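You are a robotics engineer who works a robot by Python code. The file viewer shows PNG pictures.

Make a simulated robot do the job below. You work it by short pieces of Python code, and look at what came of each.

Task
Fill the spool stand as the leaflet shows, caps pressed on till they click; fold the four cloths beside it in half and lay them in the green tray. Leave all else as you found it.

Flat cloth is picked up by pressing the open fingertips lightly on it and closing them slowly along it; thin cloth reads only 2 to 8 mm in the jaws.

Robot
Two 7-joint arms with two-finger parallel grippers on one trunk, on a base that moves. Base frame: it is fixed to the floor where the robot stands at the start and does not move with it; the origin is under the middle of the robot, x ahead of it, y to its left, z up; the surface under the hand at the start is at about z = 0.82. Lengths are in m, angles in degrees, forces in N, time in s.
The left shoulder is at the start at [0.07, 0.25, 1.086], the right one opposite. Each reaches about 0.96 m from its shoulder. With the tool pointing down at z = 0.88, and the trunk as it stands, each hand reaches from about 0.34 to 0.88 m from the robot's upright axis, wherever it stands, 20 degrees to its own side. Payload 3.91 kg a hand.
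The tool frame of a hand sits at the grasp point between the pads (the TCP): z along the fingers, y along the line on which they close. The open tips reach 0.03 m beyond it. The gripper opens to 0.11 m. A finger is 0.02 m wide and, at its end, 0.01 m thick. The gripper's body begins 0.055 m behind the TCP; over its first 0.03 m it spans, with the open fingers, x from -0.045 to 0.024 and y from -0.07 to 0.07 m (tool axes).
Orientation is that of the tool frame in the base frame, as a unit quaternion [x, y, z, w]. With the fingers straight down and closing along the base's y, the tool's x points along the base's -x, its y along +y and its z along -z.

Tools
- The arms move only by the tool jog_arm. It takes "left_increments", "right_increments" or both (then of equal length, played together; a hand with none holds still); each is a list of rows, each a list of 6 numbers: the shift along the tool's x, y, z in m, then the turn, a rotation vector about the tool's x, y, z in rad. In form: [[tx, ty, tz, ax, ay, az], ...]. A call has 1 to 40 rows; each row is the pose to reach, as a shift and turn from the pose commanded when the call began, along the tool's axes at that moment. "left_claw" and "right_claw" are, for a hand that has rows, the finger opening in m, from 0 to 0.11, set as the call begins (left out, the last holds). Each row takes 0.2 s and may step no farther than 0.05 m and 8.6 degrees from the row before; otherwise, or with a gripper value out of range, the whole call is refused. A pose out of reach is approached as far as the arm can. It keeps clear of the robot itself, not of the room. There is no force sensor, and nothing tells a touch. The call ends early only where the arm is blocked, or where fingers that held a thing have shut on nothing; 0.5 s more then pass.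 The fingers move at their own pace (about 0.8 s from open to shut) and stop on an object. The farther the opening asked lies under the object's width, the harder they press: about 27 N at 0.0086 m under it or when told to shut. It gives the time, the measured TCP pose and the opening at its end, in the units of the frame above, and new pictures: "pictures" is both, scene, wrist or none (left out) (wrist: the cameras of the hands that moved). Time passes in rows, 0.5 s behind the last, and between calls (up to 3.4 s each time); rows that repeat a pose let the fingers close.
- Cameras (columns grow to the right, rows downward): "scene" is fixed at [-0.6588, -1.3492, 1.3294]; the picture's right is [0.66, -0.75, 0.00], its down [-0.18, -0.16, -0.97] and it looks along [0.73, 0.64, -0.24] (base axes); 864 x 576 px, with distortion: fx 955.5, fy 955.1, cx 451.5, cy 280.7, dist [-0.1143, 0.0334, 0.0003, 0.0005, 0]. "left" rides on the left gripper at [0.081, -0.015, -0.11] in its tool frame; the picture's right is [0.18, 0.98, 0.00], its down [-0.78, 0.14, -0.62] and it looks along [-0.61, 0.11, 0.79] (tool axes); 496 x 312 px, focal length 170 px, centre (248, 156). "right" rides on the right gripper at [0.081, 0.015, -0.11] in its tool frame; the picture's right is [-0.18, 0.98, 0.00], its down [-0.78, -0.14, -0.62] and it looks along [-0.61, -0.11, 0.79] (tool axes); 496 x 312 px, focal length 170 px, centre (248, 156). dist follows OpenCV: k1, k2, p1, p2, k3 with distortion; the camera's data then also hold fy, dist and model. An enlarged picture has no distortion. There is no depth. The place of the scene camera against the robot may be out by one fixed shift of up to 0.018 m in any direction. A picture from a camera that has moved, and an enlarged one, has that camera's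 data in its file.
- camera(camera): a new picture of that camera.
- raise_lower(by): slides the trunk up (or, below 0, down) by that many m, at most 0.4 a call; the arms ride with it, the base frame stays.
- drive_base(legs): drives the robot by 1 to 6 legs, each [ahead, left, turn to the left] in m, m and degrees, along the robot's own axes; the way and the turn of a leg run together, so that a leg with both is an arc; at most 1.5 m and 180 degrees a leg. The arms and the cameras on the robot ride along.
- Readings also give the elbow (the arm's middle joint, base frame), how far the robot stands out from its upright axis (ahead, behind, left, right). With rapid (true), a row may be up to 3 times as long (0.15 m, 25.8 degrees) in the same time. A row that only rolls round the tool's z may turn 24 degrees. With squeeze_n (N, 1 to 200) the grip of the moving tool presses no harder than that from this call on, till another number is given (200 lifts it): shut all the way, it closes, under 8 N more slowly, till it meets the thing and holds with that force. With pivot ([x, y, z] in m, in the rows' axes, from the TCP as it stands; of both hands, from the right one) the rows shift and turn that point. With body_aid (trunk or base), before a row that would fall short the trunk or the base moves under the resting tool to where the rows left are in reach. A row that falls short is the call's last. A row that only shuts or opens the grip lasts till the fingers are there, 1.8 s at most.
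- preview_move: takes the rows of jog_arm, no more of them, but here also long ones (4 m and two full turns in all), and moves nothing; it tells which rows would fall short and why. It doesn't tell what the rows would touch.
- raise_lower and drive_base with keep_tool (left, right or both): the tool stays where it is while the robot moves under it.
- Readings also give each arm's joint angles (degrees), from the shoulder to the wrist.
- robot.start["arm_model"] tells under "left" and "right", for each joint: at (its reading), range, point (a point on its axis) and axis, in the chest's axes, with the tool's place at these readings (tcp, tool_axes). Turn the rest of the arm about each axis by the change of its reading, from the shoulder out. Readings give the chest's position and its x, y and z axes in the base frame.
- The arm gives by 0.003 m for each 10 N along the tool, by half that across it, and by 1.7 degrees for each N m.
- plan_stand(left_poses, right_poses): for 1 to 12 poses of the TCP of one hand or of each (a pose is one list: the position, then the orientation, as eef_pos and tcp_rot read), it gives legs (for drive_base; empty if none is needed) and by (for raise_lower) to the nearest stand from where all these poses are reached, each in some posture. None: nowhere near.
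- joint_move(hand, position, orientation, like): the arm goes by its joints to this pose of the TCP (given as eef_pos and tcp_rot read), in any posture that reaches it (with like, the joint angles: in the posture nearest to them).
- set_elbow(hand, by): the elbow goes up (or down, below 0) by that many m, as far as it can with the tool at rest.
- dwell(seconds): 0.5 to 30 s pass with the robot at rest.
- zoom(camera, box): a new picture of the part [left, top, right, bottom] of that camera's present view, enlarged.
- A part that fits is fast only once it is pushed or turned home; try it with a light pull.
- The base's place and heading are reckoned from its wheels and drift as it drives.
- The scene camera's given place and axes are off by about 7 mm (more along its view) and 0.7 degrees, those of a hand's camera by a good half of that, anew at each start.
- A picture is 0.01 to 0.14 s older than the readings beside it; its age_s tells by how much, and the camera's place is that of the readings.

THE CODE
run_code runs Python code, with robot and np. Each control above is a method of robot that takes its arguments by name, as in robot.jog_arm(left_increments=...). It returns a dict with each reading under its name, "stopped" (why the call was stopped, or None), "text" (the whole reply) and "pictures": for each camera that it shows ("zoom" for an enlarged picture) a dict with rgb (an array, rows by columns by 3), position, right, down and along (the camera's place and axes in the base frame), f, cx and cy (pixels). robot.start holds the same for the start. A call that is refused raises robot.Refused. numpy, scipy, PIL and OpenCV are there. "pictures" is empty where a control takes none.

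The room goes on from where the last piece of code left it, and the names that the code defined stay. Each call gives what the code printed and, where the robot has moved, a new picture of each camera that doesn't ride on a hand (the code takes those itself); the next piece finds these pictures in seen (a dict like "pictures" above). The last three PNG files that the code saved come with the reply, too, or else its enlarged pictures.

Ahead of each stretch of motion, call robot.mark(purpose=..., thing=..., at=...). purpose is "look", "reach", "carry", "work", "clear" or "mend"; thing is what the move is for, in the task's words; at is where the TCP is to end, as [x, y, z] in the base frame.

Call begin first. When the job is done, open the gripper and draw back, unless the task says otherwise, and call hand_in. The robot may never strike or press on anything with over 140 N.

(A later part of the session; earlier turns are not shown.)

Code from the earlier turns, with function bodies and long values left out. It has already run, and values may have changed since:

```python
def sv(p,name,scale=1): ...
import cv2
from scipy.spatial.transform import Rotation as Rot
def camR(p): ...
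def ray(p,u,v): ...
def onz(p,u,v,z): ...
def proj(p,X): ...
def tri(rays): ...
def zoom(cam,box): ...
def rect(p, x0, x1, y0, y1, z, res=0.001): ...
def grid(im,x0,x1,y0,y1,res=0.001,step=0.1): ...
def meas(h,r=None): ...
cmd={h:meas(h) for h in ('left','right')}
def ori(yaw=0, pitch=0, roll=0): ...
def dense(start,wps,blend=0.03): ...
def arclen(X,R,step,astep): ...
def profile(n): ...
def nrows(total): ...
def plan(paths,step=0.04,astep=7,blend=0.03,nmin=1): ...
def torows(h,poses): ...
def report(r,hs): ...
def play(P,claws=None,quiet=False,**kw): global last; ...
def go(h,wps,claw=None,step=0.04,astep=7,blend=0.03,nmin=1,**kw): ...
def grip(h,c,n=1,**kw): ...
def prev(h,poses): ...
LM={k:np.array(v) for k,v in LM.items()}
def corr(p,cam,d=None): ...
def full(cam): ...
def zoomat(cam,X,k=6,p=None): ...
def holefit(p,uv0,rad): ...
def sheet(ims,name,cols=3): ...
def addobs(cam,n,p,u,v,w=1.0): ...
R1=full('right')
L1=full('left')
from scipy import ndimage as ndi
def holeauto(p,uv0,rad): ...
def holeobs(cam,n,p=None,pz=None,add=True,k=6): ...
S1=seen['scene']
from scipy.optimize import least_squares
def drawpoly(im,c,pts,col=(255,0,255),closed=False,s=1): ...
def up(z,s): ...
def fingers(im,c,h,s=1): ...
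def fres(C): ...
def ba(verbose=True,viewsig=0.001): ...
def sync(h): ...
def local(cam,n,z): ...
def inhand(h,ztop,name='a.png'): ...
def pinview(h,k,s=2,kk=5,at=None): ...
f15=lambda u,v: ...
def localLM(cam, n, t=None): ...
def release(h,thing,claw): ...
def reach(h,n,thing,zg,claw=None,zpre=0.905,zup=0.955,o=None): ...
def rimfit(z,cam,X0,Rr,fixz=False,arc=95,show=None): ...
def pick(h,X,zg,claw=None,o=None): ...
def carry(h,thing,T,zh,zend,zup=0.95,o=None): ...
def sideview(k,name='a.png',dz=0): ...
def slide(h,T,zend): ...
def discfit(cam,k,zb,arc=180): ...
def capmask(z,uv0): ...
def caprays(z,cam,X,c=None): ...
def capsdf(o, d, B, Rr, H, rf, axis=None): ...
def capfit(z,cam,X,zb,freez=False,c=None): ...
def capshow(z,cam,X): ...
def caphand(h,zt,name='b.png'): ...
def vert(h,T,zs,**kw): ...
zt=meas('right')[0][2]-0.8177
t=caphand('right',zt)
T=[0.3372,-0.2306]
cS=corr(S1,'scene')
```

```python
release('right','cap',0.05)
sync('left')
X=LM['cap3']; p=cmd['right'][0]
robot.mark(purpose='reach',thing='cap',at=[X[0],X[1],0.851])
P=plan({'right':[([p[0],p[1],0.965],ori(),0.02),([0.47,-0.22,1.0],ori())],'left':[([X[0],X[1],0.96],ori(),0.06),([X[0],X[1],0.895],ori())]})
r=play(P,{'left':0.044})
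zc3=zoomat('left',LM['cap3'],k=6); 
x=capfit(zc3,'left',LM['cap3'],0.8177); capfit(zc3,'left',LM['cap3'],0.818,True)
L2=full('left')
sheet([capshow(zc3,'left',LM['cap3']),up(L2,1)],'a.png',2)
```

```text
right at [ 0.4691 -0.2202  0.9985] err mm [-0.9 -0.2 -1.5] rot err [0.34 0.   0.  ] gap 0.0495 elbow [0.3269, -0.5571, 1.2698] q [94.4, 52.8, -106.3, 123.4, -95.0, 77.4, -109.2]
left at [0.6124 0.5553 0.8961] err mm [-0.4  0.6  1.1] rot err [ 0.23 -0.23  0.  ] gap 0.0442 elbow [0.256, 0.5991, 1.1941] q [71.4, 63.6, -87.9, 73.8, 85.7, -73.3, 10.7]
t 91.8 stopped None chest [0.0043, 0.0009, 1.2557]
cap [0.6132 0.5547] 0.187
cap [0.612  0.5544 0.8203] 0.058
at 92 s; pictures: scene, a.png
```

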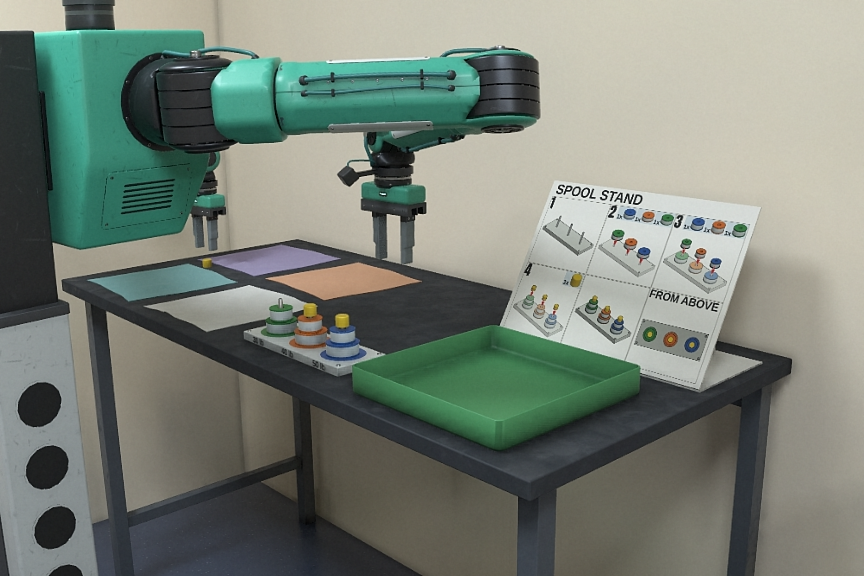

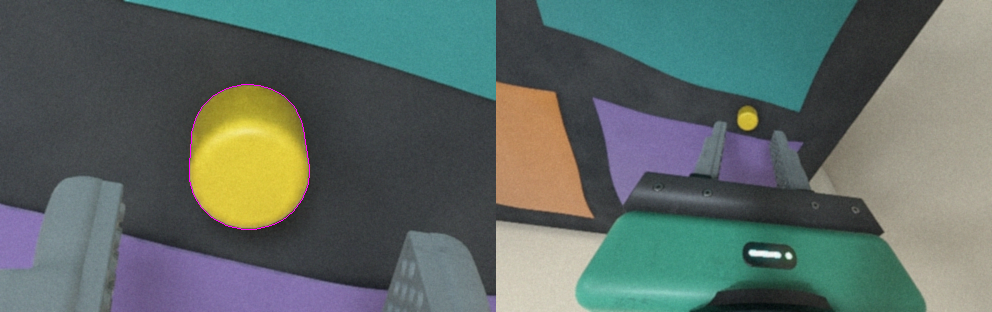

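```python
pick('left',[0.6127,0.554],0.852)
ztl=meas('left')[0][2]-0.8195
t=caphand('left',ztl)
sv(zoomat('scene',LM['cap3']),'a.png',1.5)
r=prev('left',[([0.61,0.55,0.94],ori()),([0.5,0.25,0.95],ori()),([0.385,-0.05,0.955],ori()),([0.354,-0.05,0.94],ori()),([0.354,-0.05,0.905],ori())])
```

```text
left at [0.6128 0.5543 0.8531] err mm [0.1 0.3 1.1] rot err [ 0.11 -0.11  0.  ] gap 0.0211 elbow [0.2659, 0.591, 1.1808] q [68.9, 61.3, -90.4, 70.2, 86.4, -68.6, 9.7]
t 93.6 stopped None chest [0.0045, 0.0009, 1.2561]
cap [0.613  0.5544] 0.363
cap foot in tool [-0.0001  0.      0.0336]
every row is in reach
at 94 s; pictures: scene, b.png, a.png
```

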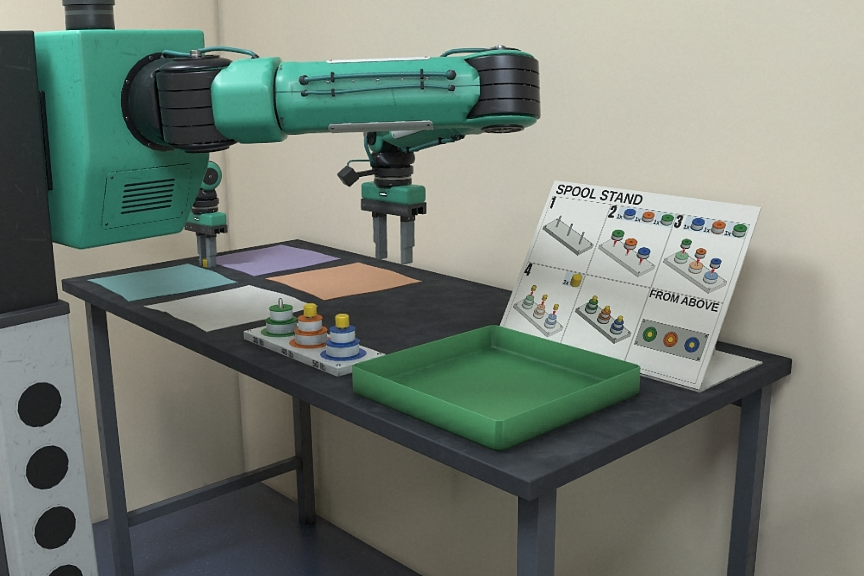

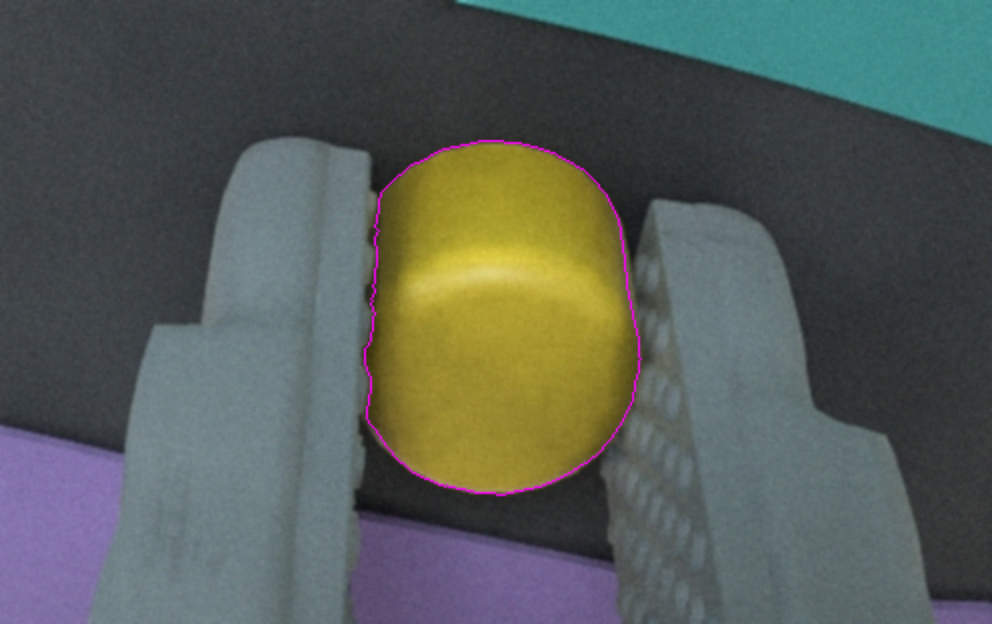

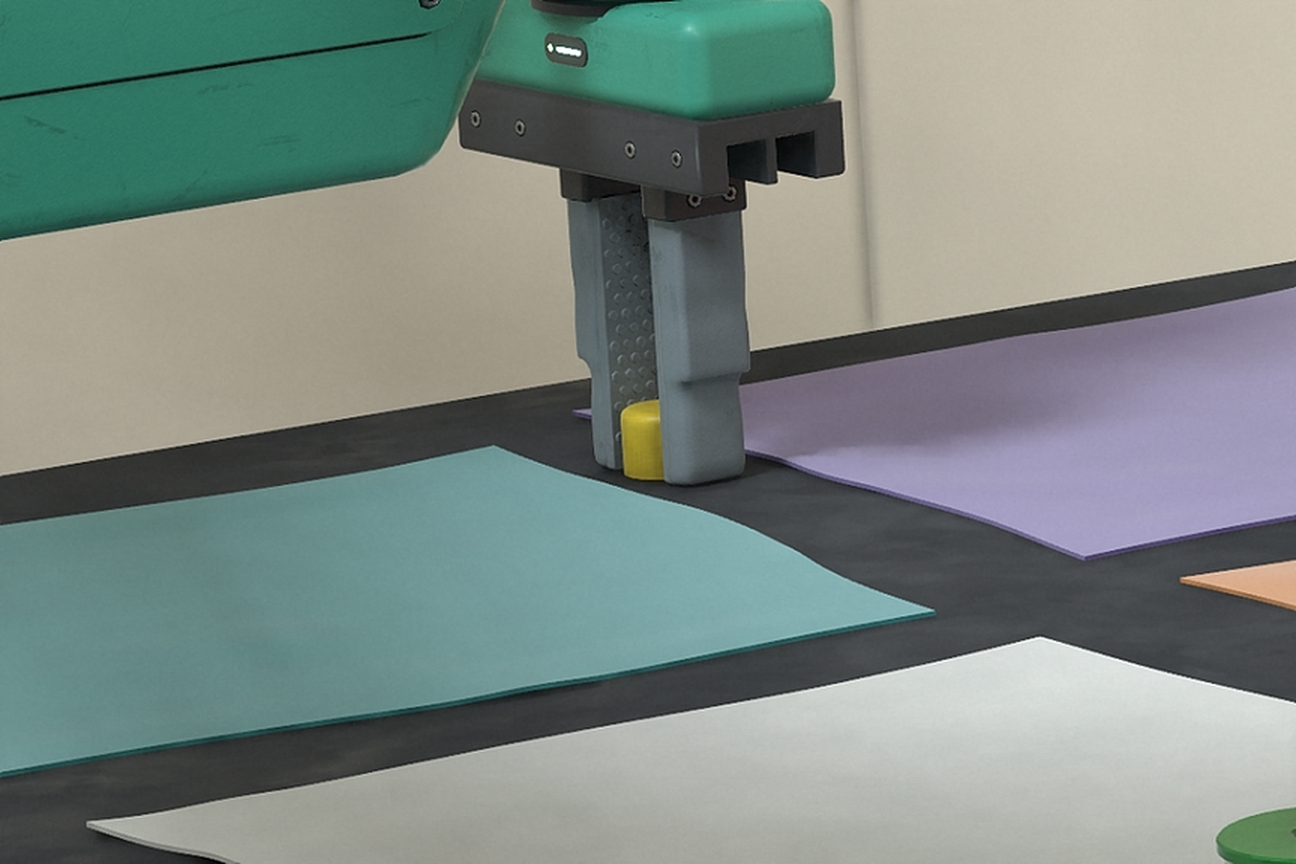

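```python
ztl=0.0318
carry('left','cap',[0.354,-0.05],0.939,0.915,zup=0.958)
for k in 'GO': discfit('left',k,0.835,95)
sideview('G')
t=caphand('left',ztl); print(cmd['left'][0])
L3=full('left'); sv(L3,'l.png',2)
```

```text
left at [ 0.3539 -0.0493  0.9381] err mm [-0.1  0.7 -0.9] rot err [0.   0.   0.11] gap 0.0211 elbow [0.4431, 0.3109, 1.123] q [70.6, 11.6, -94.2, 118.7, 69.3, -92.1, 107.6]
t 98.7 stopped None chest [0.0047, -0.0014, 1.2554]
disc G 90 [ 0.355  -0.0499  0.0377] 0.046
disc O 90 [ 0.3468 -0.1397  0.0379] 0.034
cap [ 0.353  -0.0495] 0.675
cap foot in tool [ 0.0009 -0.0002  0.0318]
[ 0.354 -0.05   0.939]
at 99 s; pictures: scene, a.png, b.png, l.png
```

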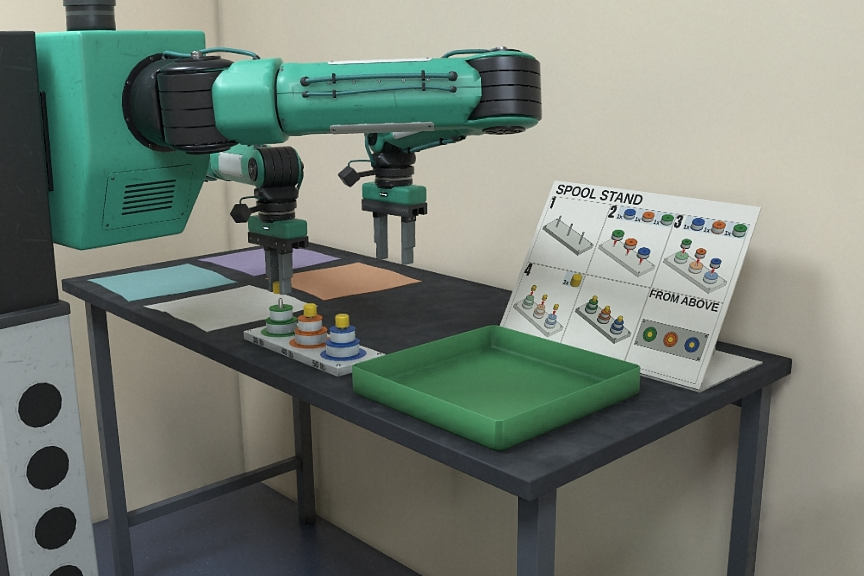

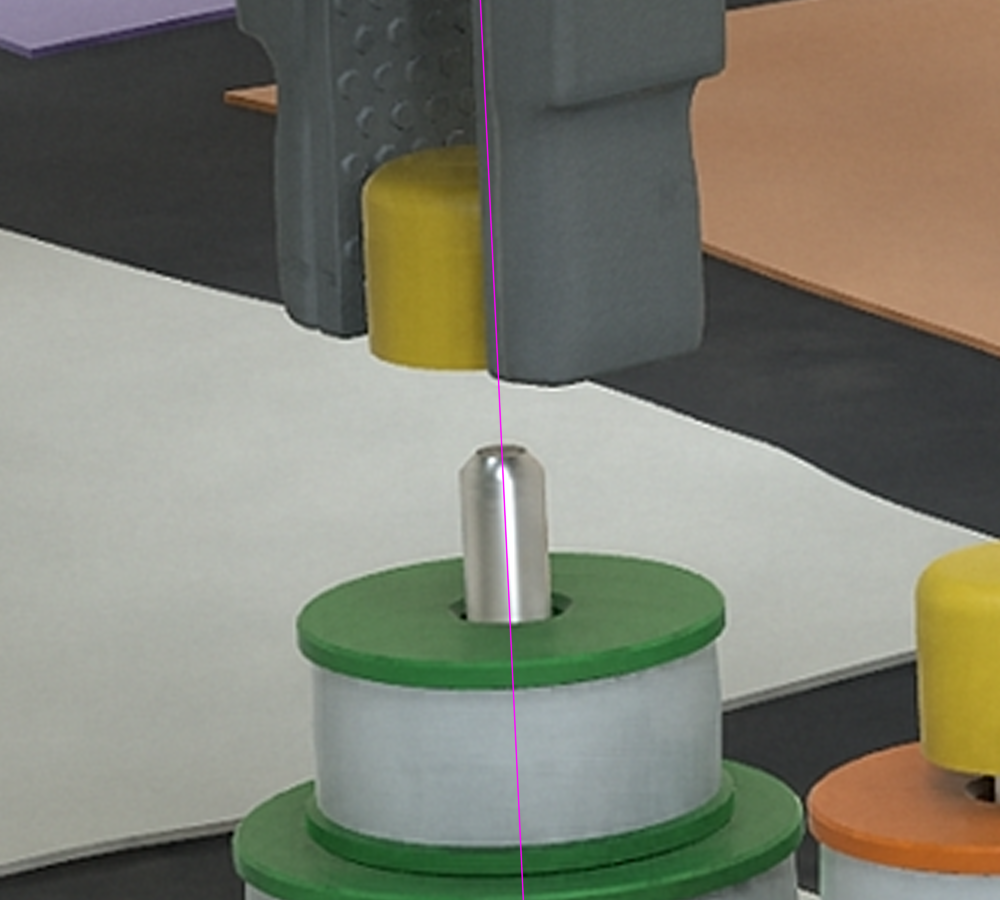

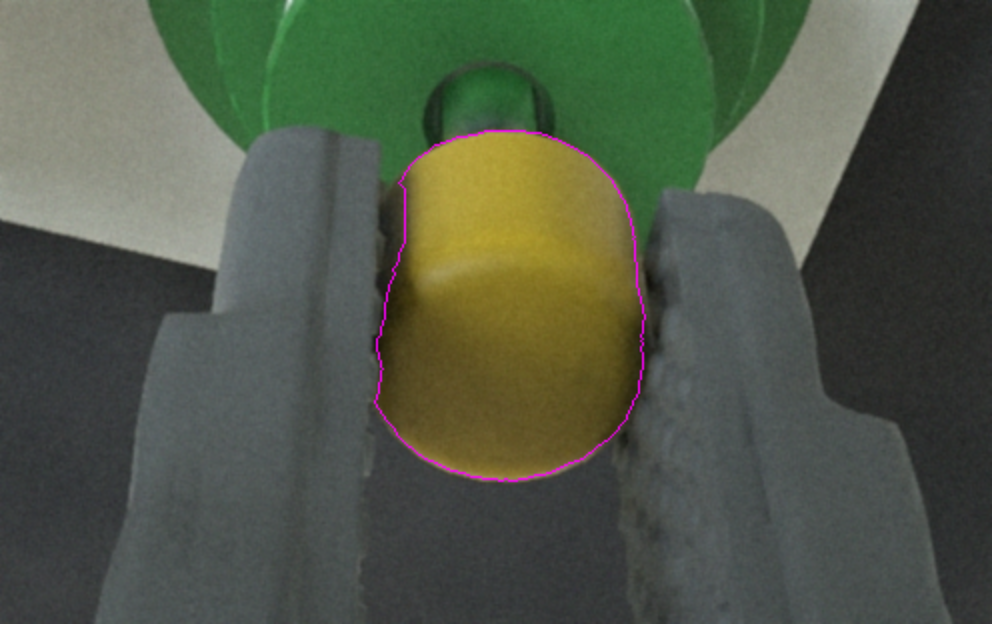

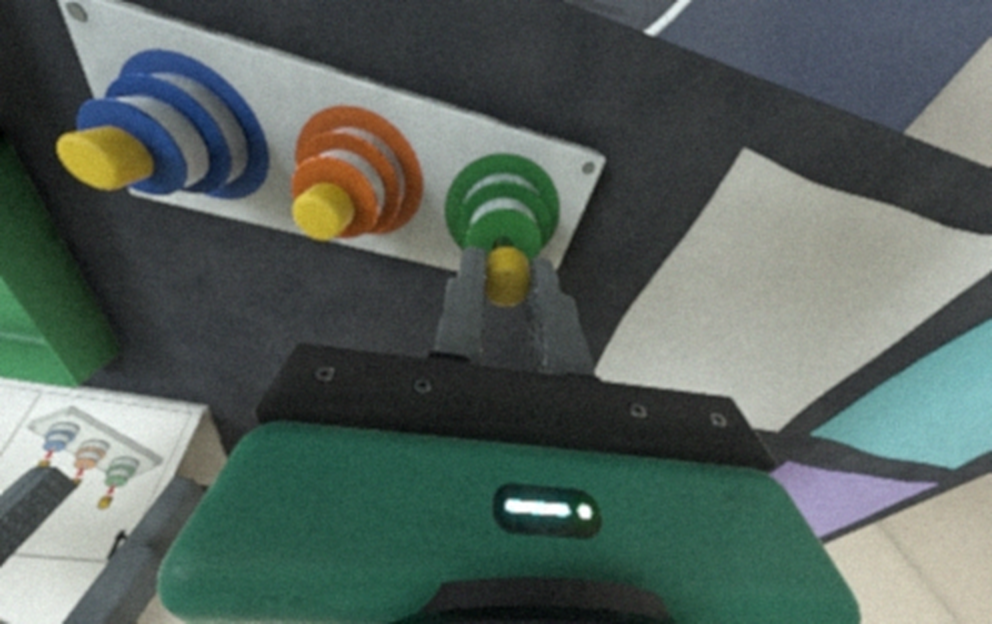

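```python
T=[0.3556,-0.0503]
robot.mark(purpose='work',thing='cap',at=[T[0],T[1],0.915])
r=vert('left',T,[0.936,0.933,0.930,0.927,0.924,0.921,0.918,0.915,0.912,0.9095,0.907])
zs=sideview('G','b.png')
zm=meas('left')[0][2]
if abs(zm-0.9151)<0.001:
    r=vert('left',T,[0.912,0.9155,zm+0.0033]); sideview('G')
```

```text
left at [ 0.3559 -0.0494  0.9148] err mm [0.3 0.9 7.8] rot err [-0.11 -0.11  0.  ] gap 0.0211 elbow [0.4379, 0.3119, 1.1109] q [68.7, 11.8, -96.0, 116.9, 66.6, -90.4, 106.1]
t 101.2 stopped None chest [0.0028, -0.0007, 1.2559]
left at [ 0.356  -0.0494  0.9148] err mm [ 0.4  0.9 -3.3] rot err [-0.11  0.    0.11] gap 0.0211 elbow [0.438, 0.312, 1.1101] q [68.8, 11.8, -95.9, 117.2, 66.7, -90.6, 106.3]
t 102.0 stopped None chest [0.0047, -0.0014, 1.2549]
at 102 s; pictures: scene, b.png, a.png
```

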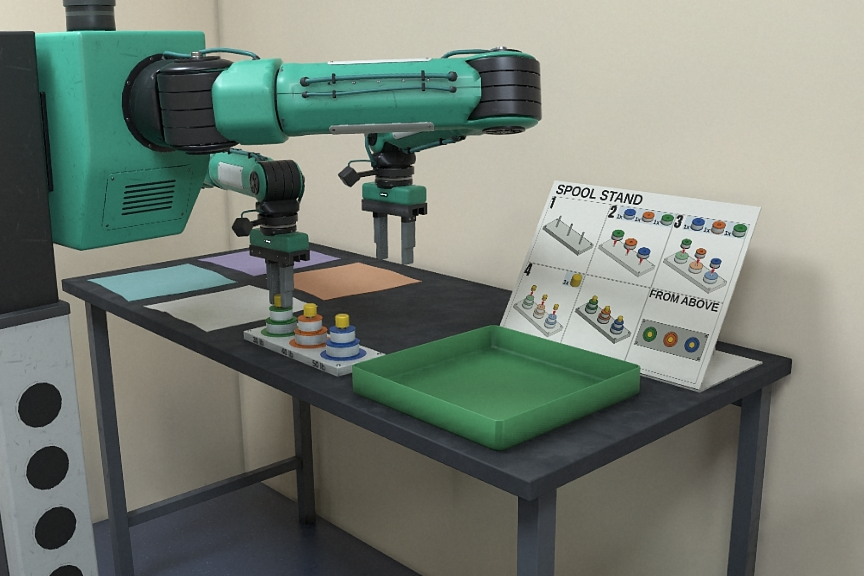

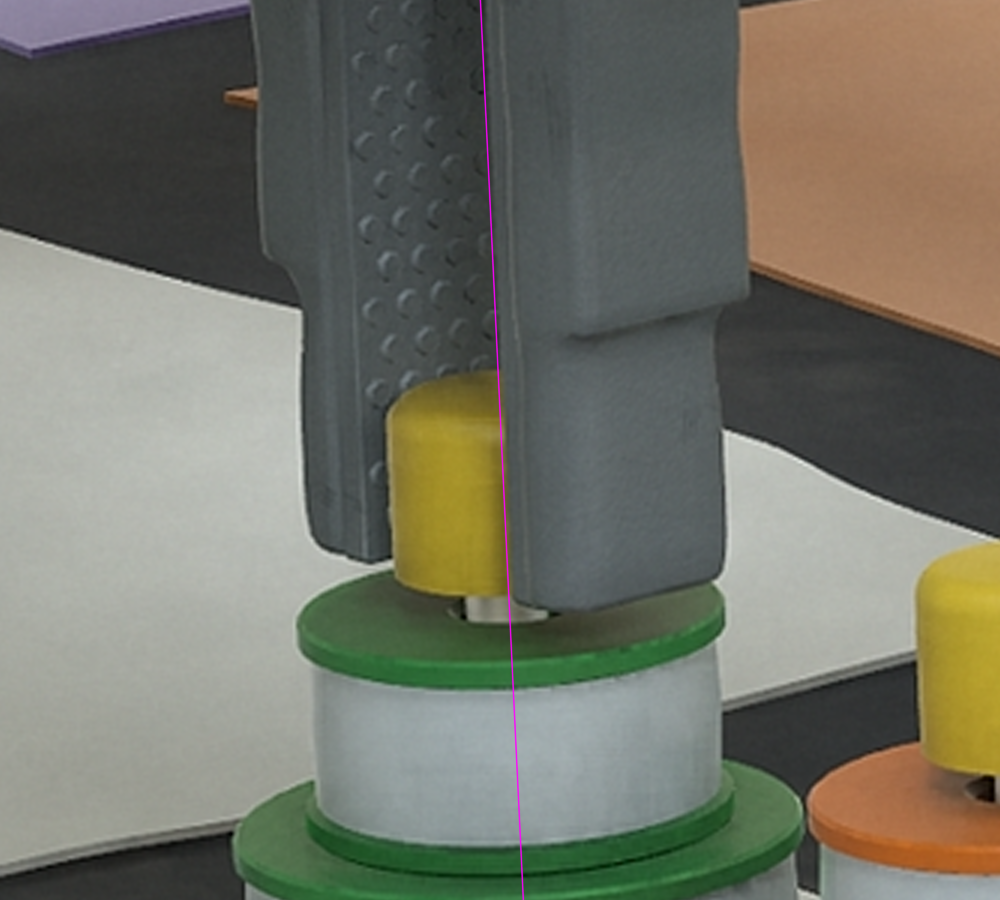

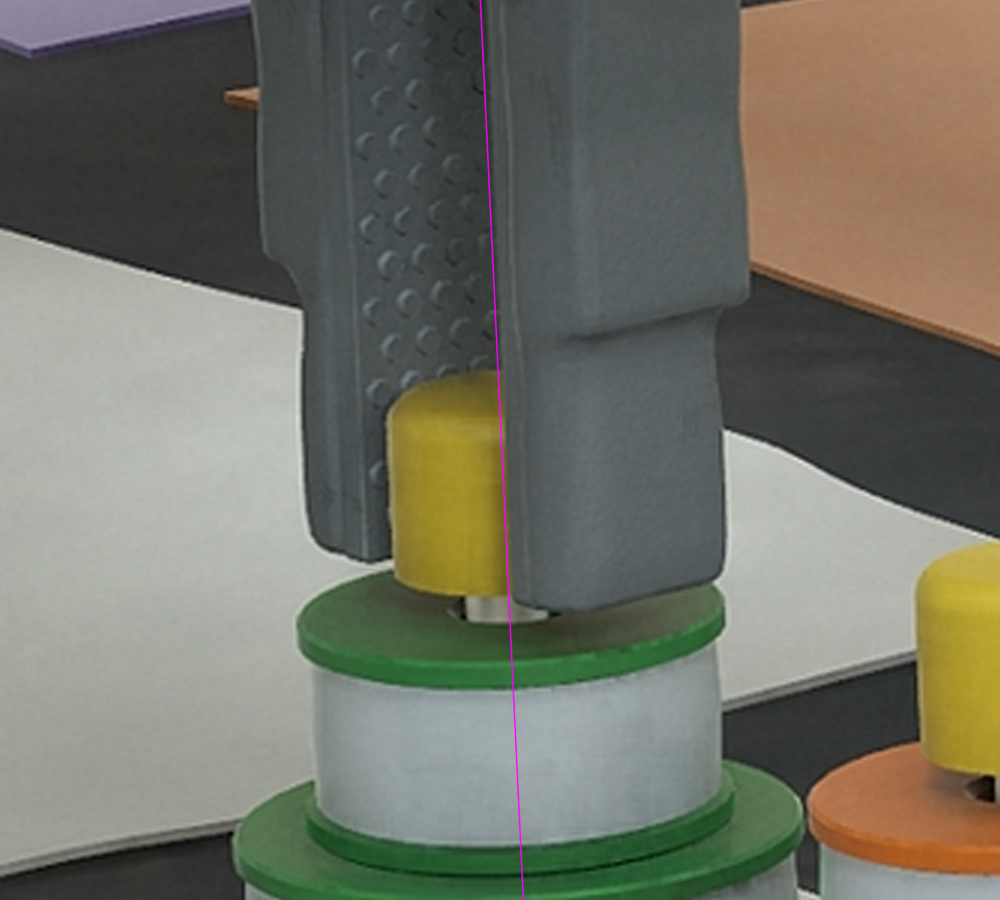

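```python
B=(0.25,0.95,0.0,0.72)
Sn=seen['scene']
zc=zoom('scene',[80,235,430,340])
ims=[grid(rect(corr(p,c),*B,0.8205,0.001),*B,0.001) for p,c in((zc,'scene'),(L1,'left'),(R1,'right'),(L3,'left'))]
sheet(ims,'a.png',2)
zt_=zoom('scene',[340,310,650,460]); sv(zt_,'b.png',1.5)
sv(zoom('left',[250,0,496,200]),'c.png',2)
```

```text
at 102 s; pictures: a.png, b.png, c.png
```

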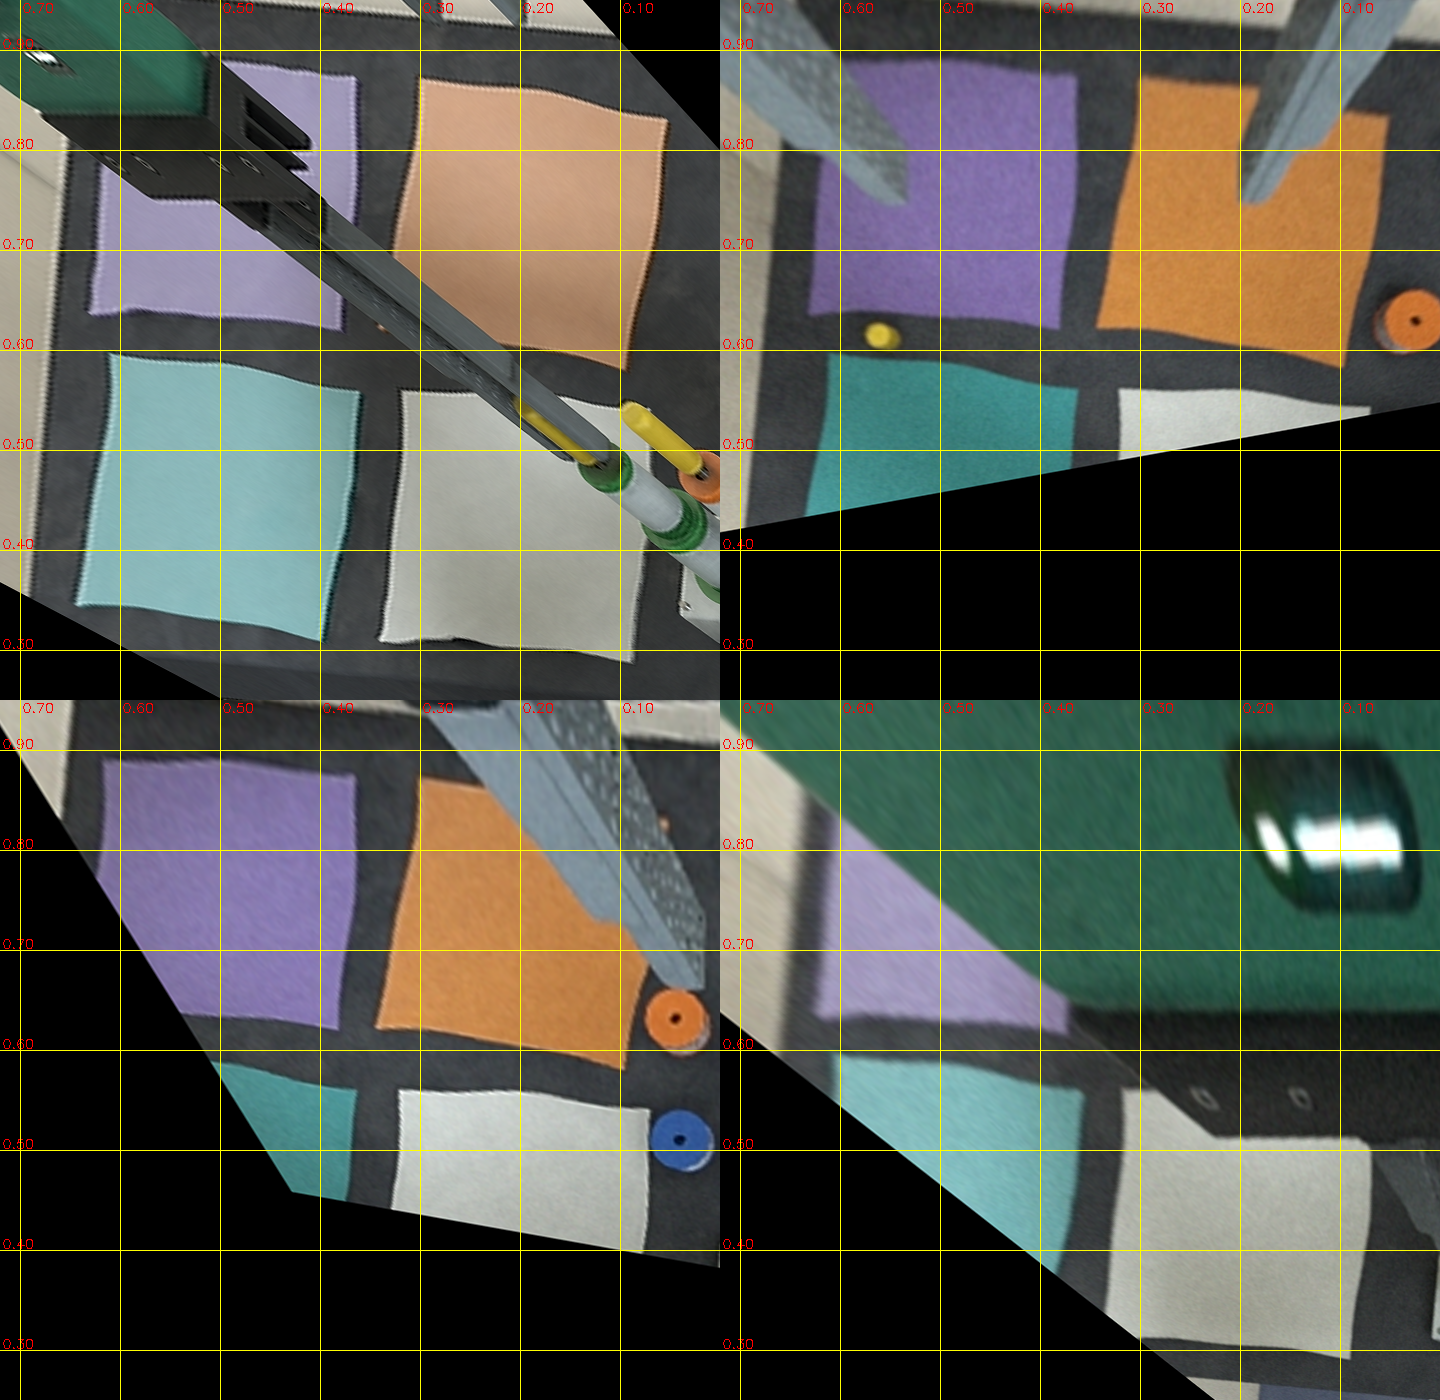

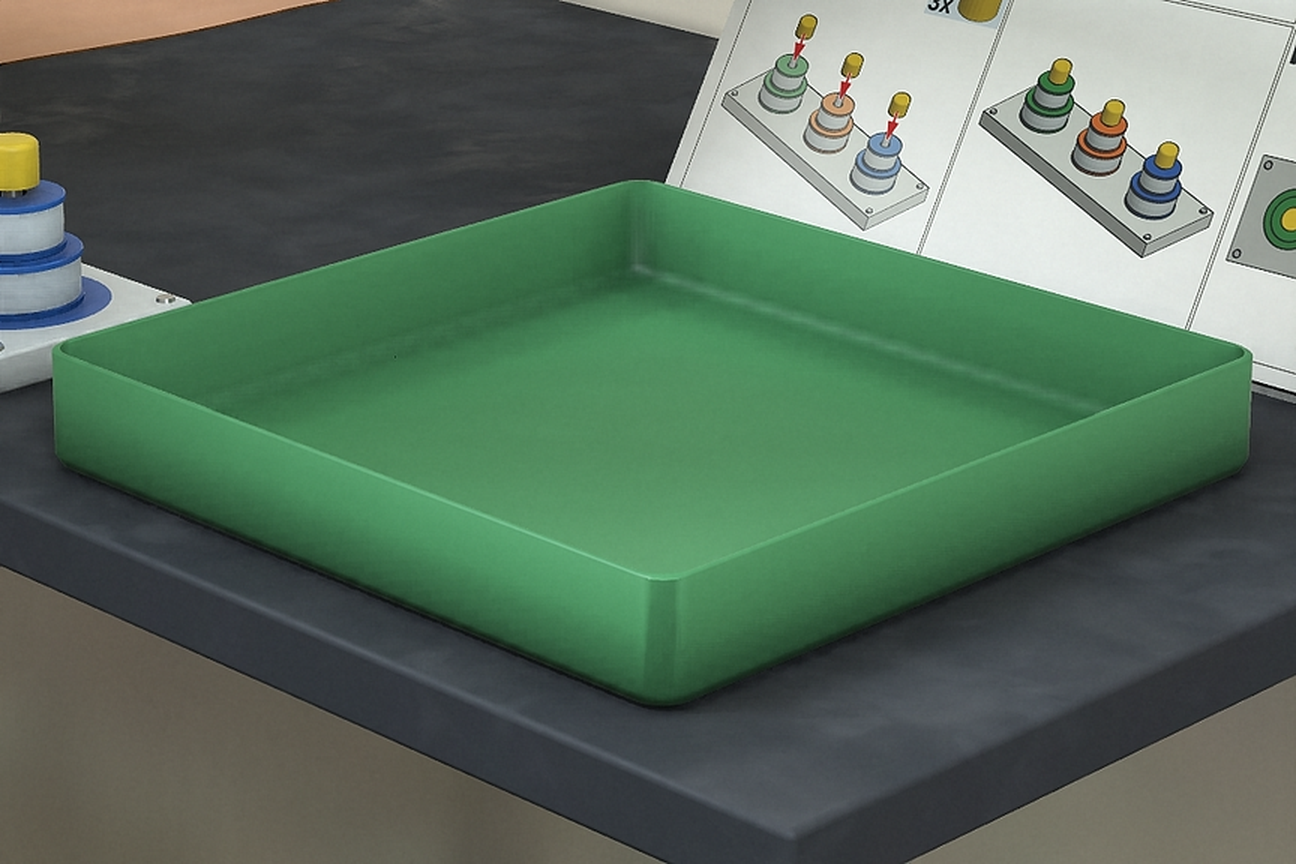

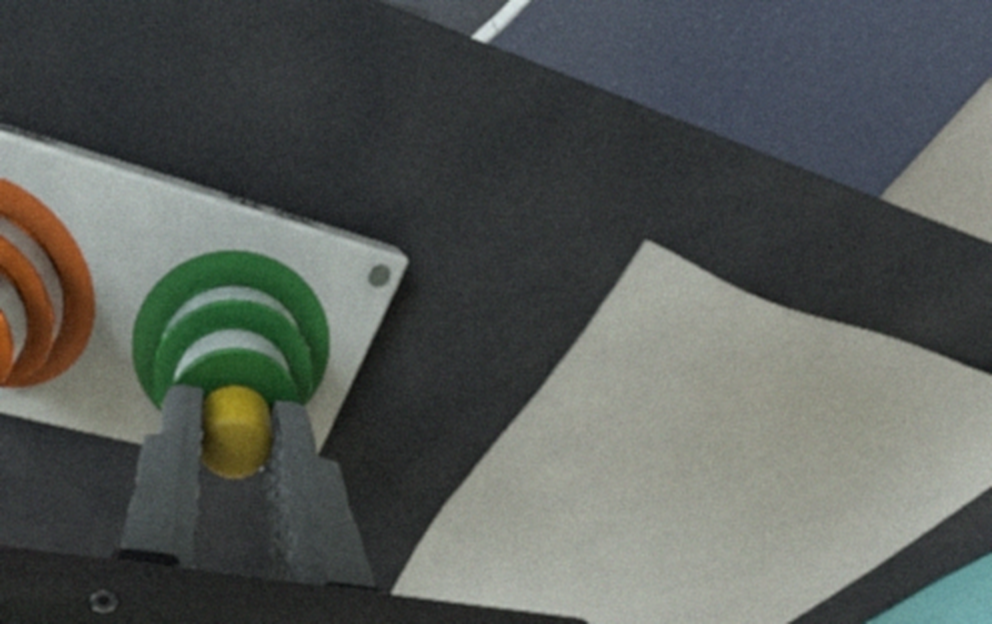

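```python
cT=corr(zt_,'scene')
nb=onz(cT,*f15(665,707),0.818); o_,d_=ray(cT,*f15(665,581)); tt=((nb-o_)[:2]@d_[:2])/(d_[:2]@d_[:2]); top=o_+d_*tt; print(nb,top)
zr=top[2]
edges={'near':[(100,368),(350,465),(620,570)],'right':[(720,570),(950,472),(1220,366)],'far':[(690,189),(950,259),(1220,336)],'left':[(90,333),(350,256),(600,188)]}
E={k:np.array([onz(cT,*f15(*uv),zr) for uv in v])[:,:2] for k,v in edges.items()}
def trayres(x):
    c,s=np.cos(x[2]),np.sin(x[2]); ax=np.array([c,s]); ay=np.array([-s,c])
    return np.concatenate([(E['near']-x[:2])@ax+x[3]/2,(E['far']-x[:2])@ax-x[3]/2,(E['left']-x[:2])@ay-x[4]/2,(E['right']-x[:2])@ay+x[4]/2])
s=least_squares(trayres,[0.4,-0.5,0,0.3,0.3]); print(s.x,np.degrees(s.x[2]),np.abs(s.fun).max()); TRAY=s.x.copy()
CL={'white':[(0.561,0.321),(0.541,0.071),(0.288,0.088),(0.310,0.340)],'teal':[(0.597,0.611),(0.560,0.362),(0.310,0.397),(0.345,0.644)],
'orange':[(0.873,0.302),(0.832,0.053),(0.581,0.096),(0.622,0.345)],'purple':[(0.890,0.617),(0.875,0.365),(0.621,0.380),(0.636,0.631)]}
CL={k:np.array(v) for k,v in CL.items()}
def grips(C,inset=0.025):
    l=(C[0]+C[3])/2; r_=(C[1]+C[2])/2; u=(l-r_)/np.linalg.norm(l-r_)
    return l-u*inset,r_+u*inset,np.degrees(np.arctan2(u[1],u[0]))-90
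for k in CL: print(k,grips(CL[k]))
l,r_,a=grips(CL['white'])
prev('left',[([0.354,-0.05,0.97],ori()),([*l,0.95],ori(a-90)),([*l,0.85],ori(a-90)),([*l,1.06],ori(a-90))]);
prev('right',[([*r_,0.95],ori(a-90)),([*r_,0.85],ori(a-90)),([*r_,1.06],ori(a-90))]);
```

```text
[ 0.2256 -0.6454  0.818 ] [ 0.2254 -0.6451  0.8596]
[ 0.3955 -0.5048 -0.0872  0.3166  0.3135] -4.993651009778128 0.0035462251443021398
white (array([0.4334, 0.3056]), array([0.4166, 0.1044]), np.float64(-4.782532484473947))
teal (array([0.4674, 0.6028]), array([0.4386, 0.4042]), np.float64(-8.259437979878783))
orange (array([0.7434, 0.2988]), array([0.7106, 0.0992]), np.float64(-9.3503436284238))
purple (array([0.7615, 0.599 ]), array([0.7495, 0.3975]), np.float64(-3.4132000140447047))
every row is in reach
right hand would fall short: row 1, 2, 3 (row 1: the arm would meet the other arm; short by 0.262 m and 75.0 degrees; the last pose is in reach with the trunk moved by -0.15 m; with body_aid the robot looks for a place from which the rows are in reach)
at 102 s; pictures: scene
```

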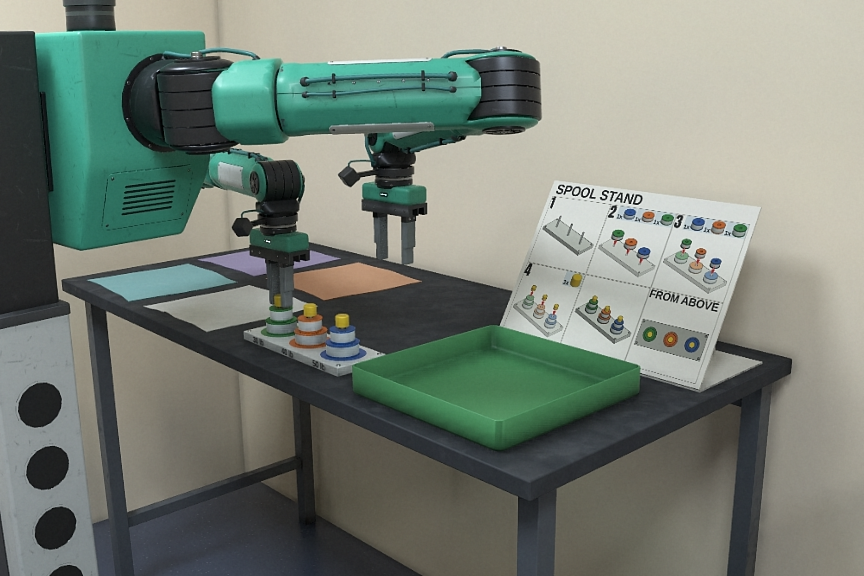

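```python
def prev2(PL,PR):
    r=robot.preview_move(left_increments=torows('left',[(np.array(p,float),R) for p,R in PL]),right_increments=torows('right',[(np.array(p,float),R) for p,R in PR]))
    print(r['text']); return r
def test(xs,y0,yawR,half=0.10,zs=(0.95,0.85,1.06),roll=0):
    PL=[([0.354,-0.05,0.97],ori()),([0.45,0.25,0.97],ori(-45))]; PR=[cmd['right'],([0.47,-0.22,1.0],ori(yawR/2))]
    for x in xs:
        for z in zs:
            PL.append(([x,y0+half,z],ori(-90))); PR.append(([x,y0-half,z],ori(yawR)))
    print('x',xs,'y0',y0,'yawR',yawR); prev2(PL,PR)
test([0.45,0.74],0,-90); test([0.45,0.74],0,90); test([0.43],0.2,-90); test([0.4,0.55],-0.15,-90); test([0.4,0.55],-0.3,-90); test([0.73],0.1,-90)
```

```text
x [0.45, 0.74] y0 0 yawR -90
every row is in reach
x [0.45, 0.74] y0 0 yawR 90
right hand would fall short: row 3, 4, 5, 6, 7, 8 (row 3: joint 7 at its end (1 is at the shoulder); short by 0.037 m and 13.0 degrees; another posture of the arm reaches the last pose; with body_aid the robot looks for a place from which the rows are in reach)
x [0.43] y0 0.2 yawR -90
every row is in reach
x [0.4, 0.55] y0 -0.15 yawR -90
every row is in reach
x [0.4, 0.55] y0 -0.3 yawR -90
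every row is in reach
x [0.73] y0 0.1 yawR -90
every row is in reach
at 102 s; pictures: scene
```

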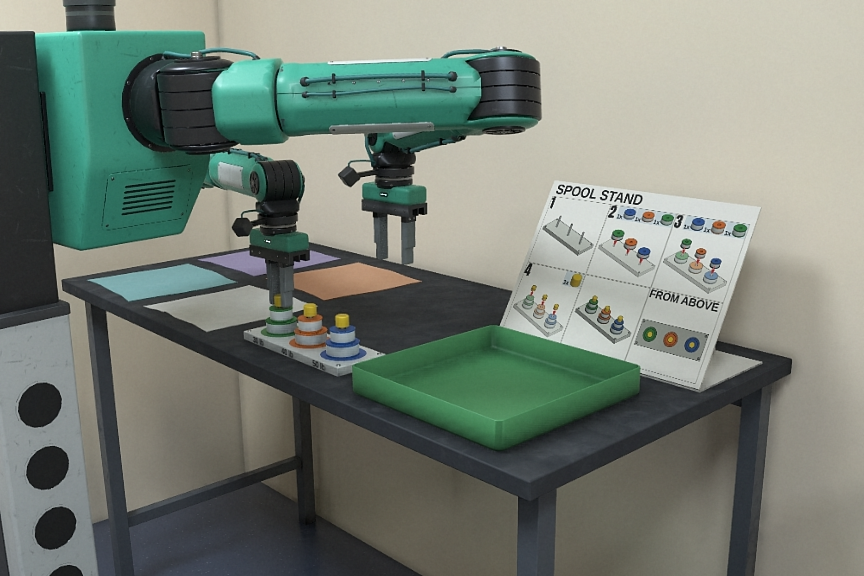

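```python
def pair(c,yaw,half,z,roll=0):
    u=np.array([-np.sin(np.radians(yaw)),np.cos(np.radians(yaw))]); c=np.array(c[:2],float)
    R=Rot.from_euler('z',yaw,degrees=True)*Rot.from_euler('y',roll,degrees=True)*ori(-90)
    return (np.array([*(c+u*half),z]),R),(np.array([*(c-u*half),z]),R)
def test2(seq,half=0.10):
    PL=[([0.354,-0.05,0.97],ori()),([0.45,0.25,0.97],ori(-45))]; PR=[cmd['right'],([0.47,-0.22,1.0],ori(-45))]
    for x,y,z,yaw in seq:
        a,b=pair((x,y),yaw,half,z); PL.append(a); PR.append(b)
    print(seq); prev2(PL,PR)
test2([(0.45,0,1.03,-5),(0.45,-0.4,1.03,-5),(0.45,-0.505,1.03,-5),(0.40,-0.505,0.95,-5),(0.52,-0.515,0.855,-5),(0.40,-0.505,0.855,-5),(0.3,-0.495,0.95,-5),(0.27,-0.495,0.855,-5)])
test2([(0.45,0,1.03,-5),(0.727,0.199,0.95,-9),(0.727,0.199,0.85,-9)])
test2([(0.45,0,1.03,-5),(0.453,0.3,0.95,-8),(0.453,0.4,0.95,-8),(0.453,0.503,0.95,-8),(0.453,0.503,0.85,-8)])
```

```text
[(0.45, 0, 1.03, -5), (0.45, -0.4, 1.03, -5), (0.45, -0.505, 1.03, -5), (0.4, -0.505, 0.95, -5), (0.52, -0.515, 0.855, -5), (0.4, -0.505, 0.855, -5), (0.3, -0.495, 0.95, -5), (0.27, -0.495, 0.855, -5)]
left hand would fall short: row 5, 6, 7, 8, 9, 10 (row 5: joint 2 at its end (1 is at the shoulder); short by 0.107 m and 0.0 degrees; no clear posture reaches the last pose from here; it does with the base 0.0 m ahead and -0.2 to the left; with body_aid the robot looks for a place from which the rows are in reach)
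[(0.45, 0, 1.03, -5), (0.727, 0.199, 0.95, -9), (0.727, 0.199, 0.85, -9)]
every row is in reach
[(0.45, 0, 1.03, -5), (0.453, 0.3, 0.95, -8), (0.453, 0.4, 0.95, -8), (0.453, 0.503, 0.95, -8), (0.453, 0.503, 0.85, -8)]
right hand would fall short: row 5, 6, 7 (row 5: joint 2 at its end (1 is at the shoulder); short by 0.005 m and 0.0 degrees; no clear posture reaches the last pose from here; it does with the base 0.318 m ahead and 0.318 to the left and the trunk moved by 0.15; with body_aid the robot looks for a place from which the rows are in reach)
at 102 s; pictures: scene
```

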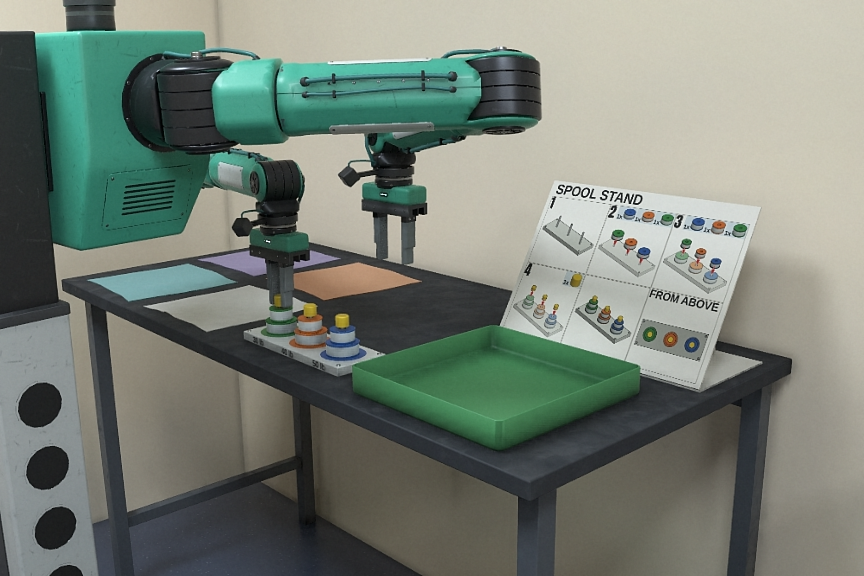

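```python
def prevP(P):
    r=robot.preview_move(**{h+'_increments':torows(h,P[h]) for h in P}); print(r['text']); return 'every row is in reach' in r['text']
def sep(P): return np.round([np.linalg.norm((a[0]-b[0])[:2]) for a,b in zip(P['left'],P['right'])],3)
l,r_,a=grips(CL['white']); cW=(l+r_)/2; half=np.linalg.norm(l-r_)/2
A,Bp=pair(cW,a,half,0.93)
p=cmd['left'][0]; q=cmd['right'][0]
P=plan({'left':[([p[0],p[1],0.965],ori(),0.02),([0.41,0.20,0.965],ori(-35)),A],
        'right':[([0.47,-0.19,0.995],ori(-35)),([0.44,-0.02,0.97],ori(-75)),Bp]},step=0.045,astep=7.5)
print(sep(P))
if prevP(P):
    release('left','cap',0.045)
    robot.mark(purpose='reach',thing='white cloth',at=[*l,0.85])
    r=play(P,{'right':0.045})
    Lk=full('left'); Rk=full('right'); sv(Lk,'l.png',2); sv(Rk,'r.png',2)
```

```text
[0.202 0.212 0.242 0.27  0.297 0.323 0.342 0.333 0.322 0.308 0.293 0.278 0.253 0.229 0.211 0.202]
every row is in reach
left at [0.4326 0.306  0.9306] err mm [-0.8  0.4  0.6] rot err [0. 0. 0.] gap 0.0451 elbow [0.2429, 0.609, 1.2201] q [79.1, 66.6, -101.1, 125.9, 73.6, -75.7, -33.1]
right at [0.4162 0.104  0.9295] err mm [-0.4 -0.4 -0.5] rot err [0.17 0.16 0.16] gap 0.0447 elbow [0.4651, -0.2589, 1.1881] q [80.7, 4.1, -101.8, 103.4, -102.1, 79.9, 15.9]
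t 107.1 stopped None chest [0.0044, 0.0019, 1.2566]
at 107 s; pictures: scene, l.png, r.png
```

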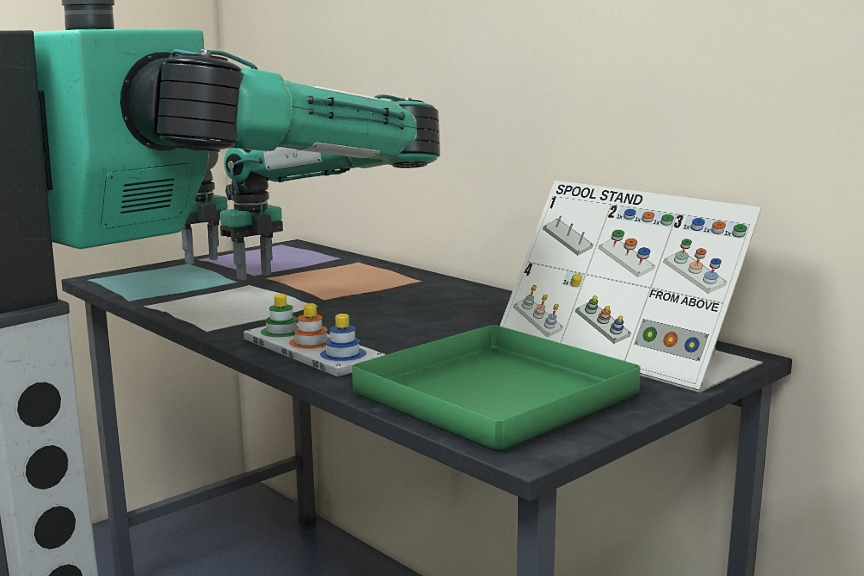

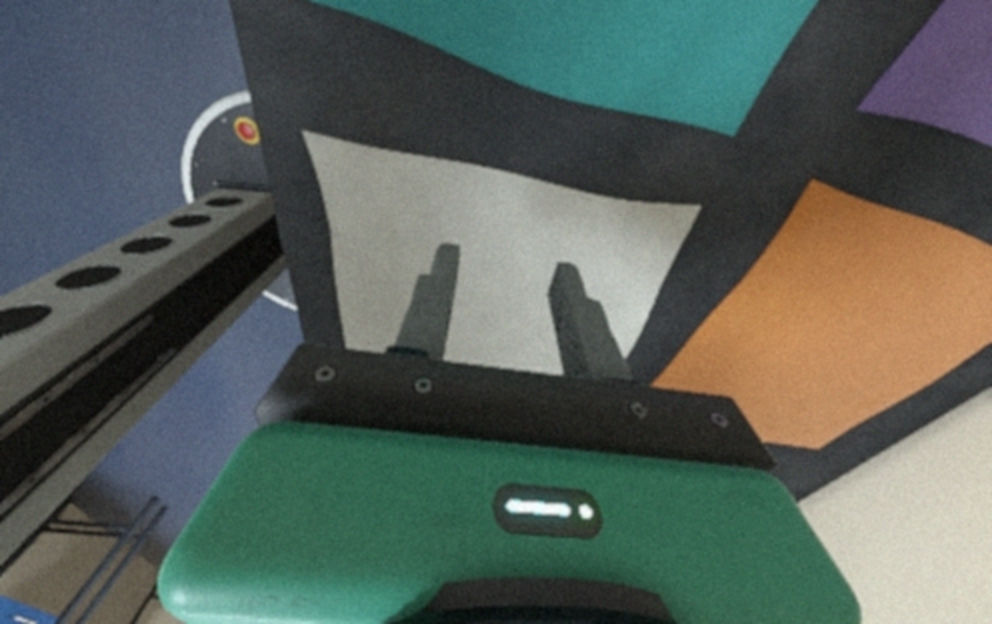

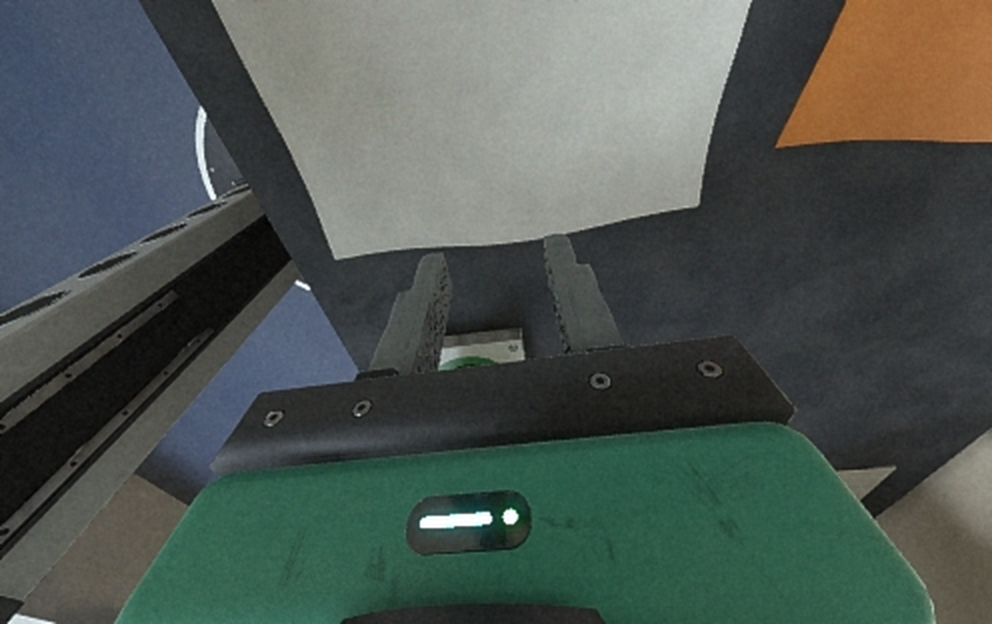

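```python
def edge_along(c,im,P0,d,s0,s1,z):
    # from cloth (s0) outward to table (s1): where the colour leaves that of the cloth
    ss=np.arange(s0,s1,0.0005); X=np.array([[*(P0+d*s),z] for s in ss]); uv=proj(c,X)
    v=np.stack([ndi.map_coordinates(im[...,k],[uv[:,1],uv[:,0]],order=1,mode='nearest') for k in range(3)],1)
    g=ndi.gaussian_filter1d(v.max(1),2,order=1); i=np.argmin(g)
    return ss[i]
def cloth_end(h,P0,yaw,inset=0.025,z=0.8205,win=0.022):
    p=zoom(h,[90,0,410,201]); c=corr(p,h); im=cv2.GaussianBlur(np.asarray(p['rgb']).astype('float32'),(0,0),0.8)
    f=np.array([np.cos(np.radians(yaw)),np.sin(np.radians(yaw))]); u=np.array([-f[1],f[0]])*(1 if h=='left' else -1)
    P0=np.array(P0[:2],float)
    far=np.mean([edge_along(c,im,P0+u*k,f,0.126-win,0.126+win,z) for k in(-0.02,-0.01,0,0.01)])
    near=np.mean([edge_along(c,im,P0+u*k,-f,0.126-win,0.126+win,z) for k in(-0.02,-0.01,0,0.01)])
    P1=P0+f*(far-near)/2
    side=np.mean([edge_along(c,im,P1+f*k,u,inset-win,inset+win,z) for k in(-0.008,0,0.008)])
    P2=P1+u*(side-inset)
    print(h,'far %.4f near %.4f side %.4f'%(far,near,side),P0,'->',P2)
    out=up(p,2)
    drawpoly(out,c,[[*(P0+f*far),z],[*(P0-f*near),z]],s=2); drawpoly(out,c,[[*P2,z],[*(P1+u*side),z]],(255,0,0),s=2)
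    return P2,out
pl,i1=cloth_end('left',l,a); pr,i2=cloth_end('right',r_,a)
sheet([i1,i2],'a.png',1)
print(np.linalg.norm(pl-pr),np.degrees(np.arctan2(*(pl-pr)[::-1]))-90)
```

```text
left far 0.1291 near 0.1200 side 0.0240 [0.4334 0.3056] -> [0.4379 0.3042]
right far 0.1281 near 0.1198 side 0.0295 [0.4166 0.1044] -> [0.4204 0.0996]
0.20537729644470376 -4.887149351226768
at 107 s; pictures: a.png
```

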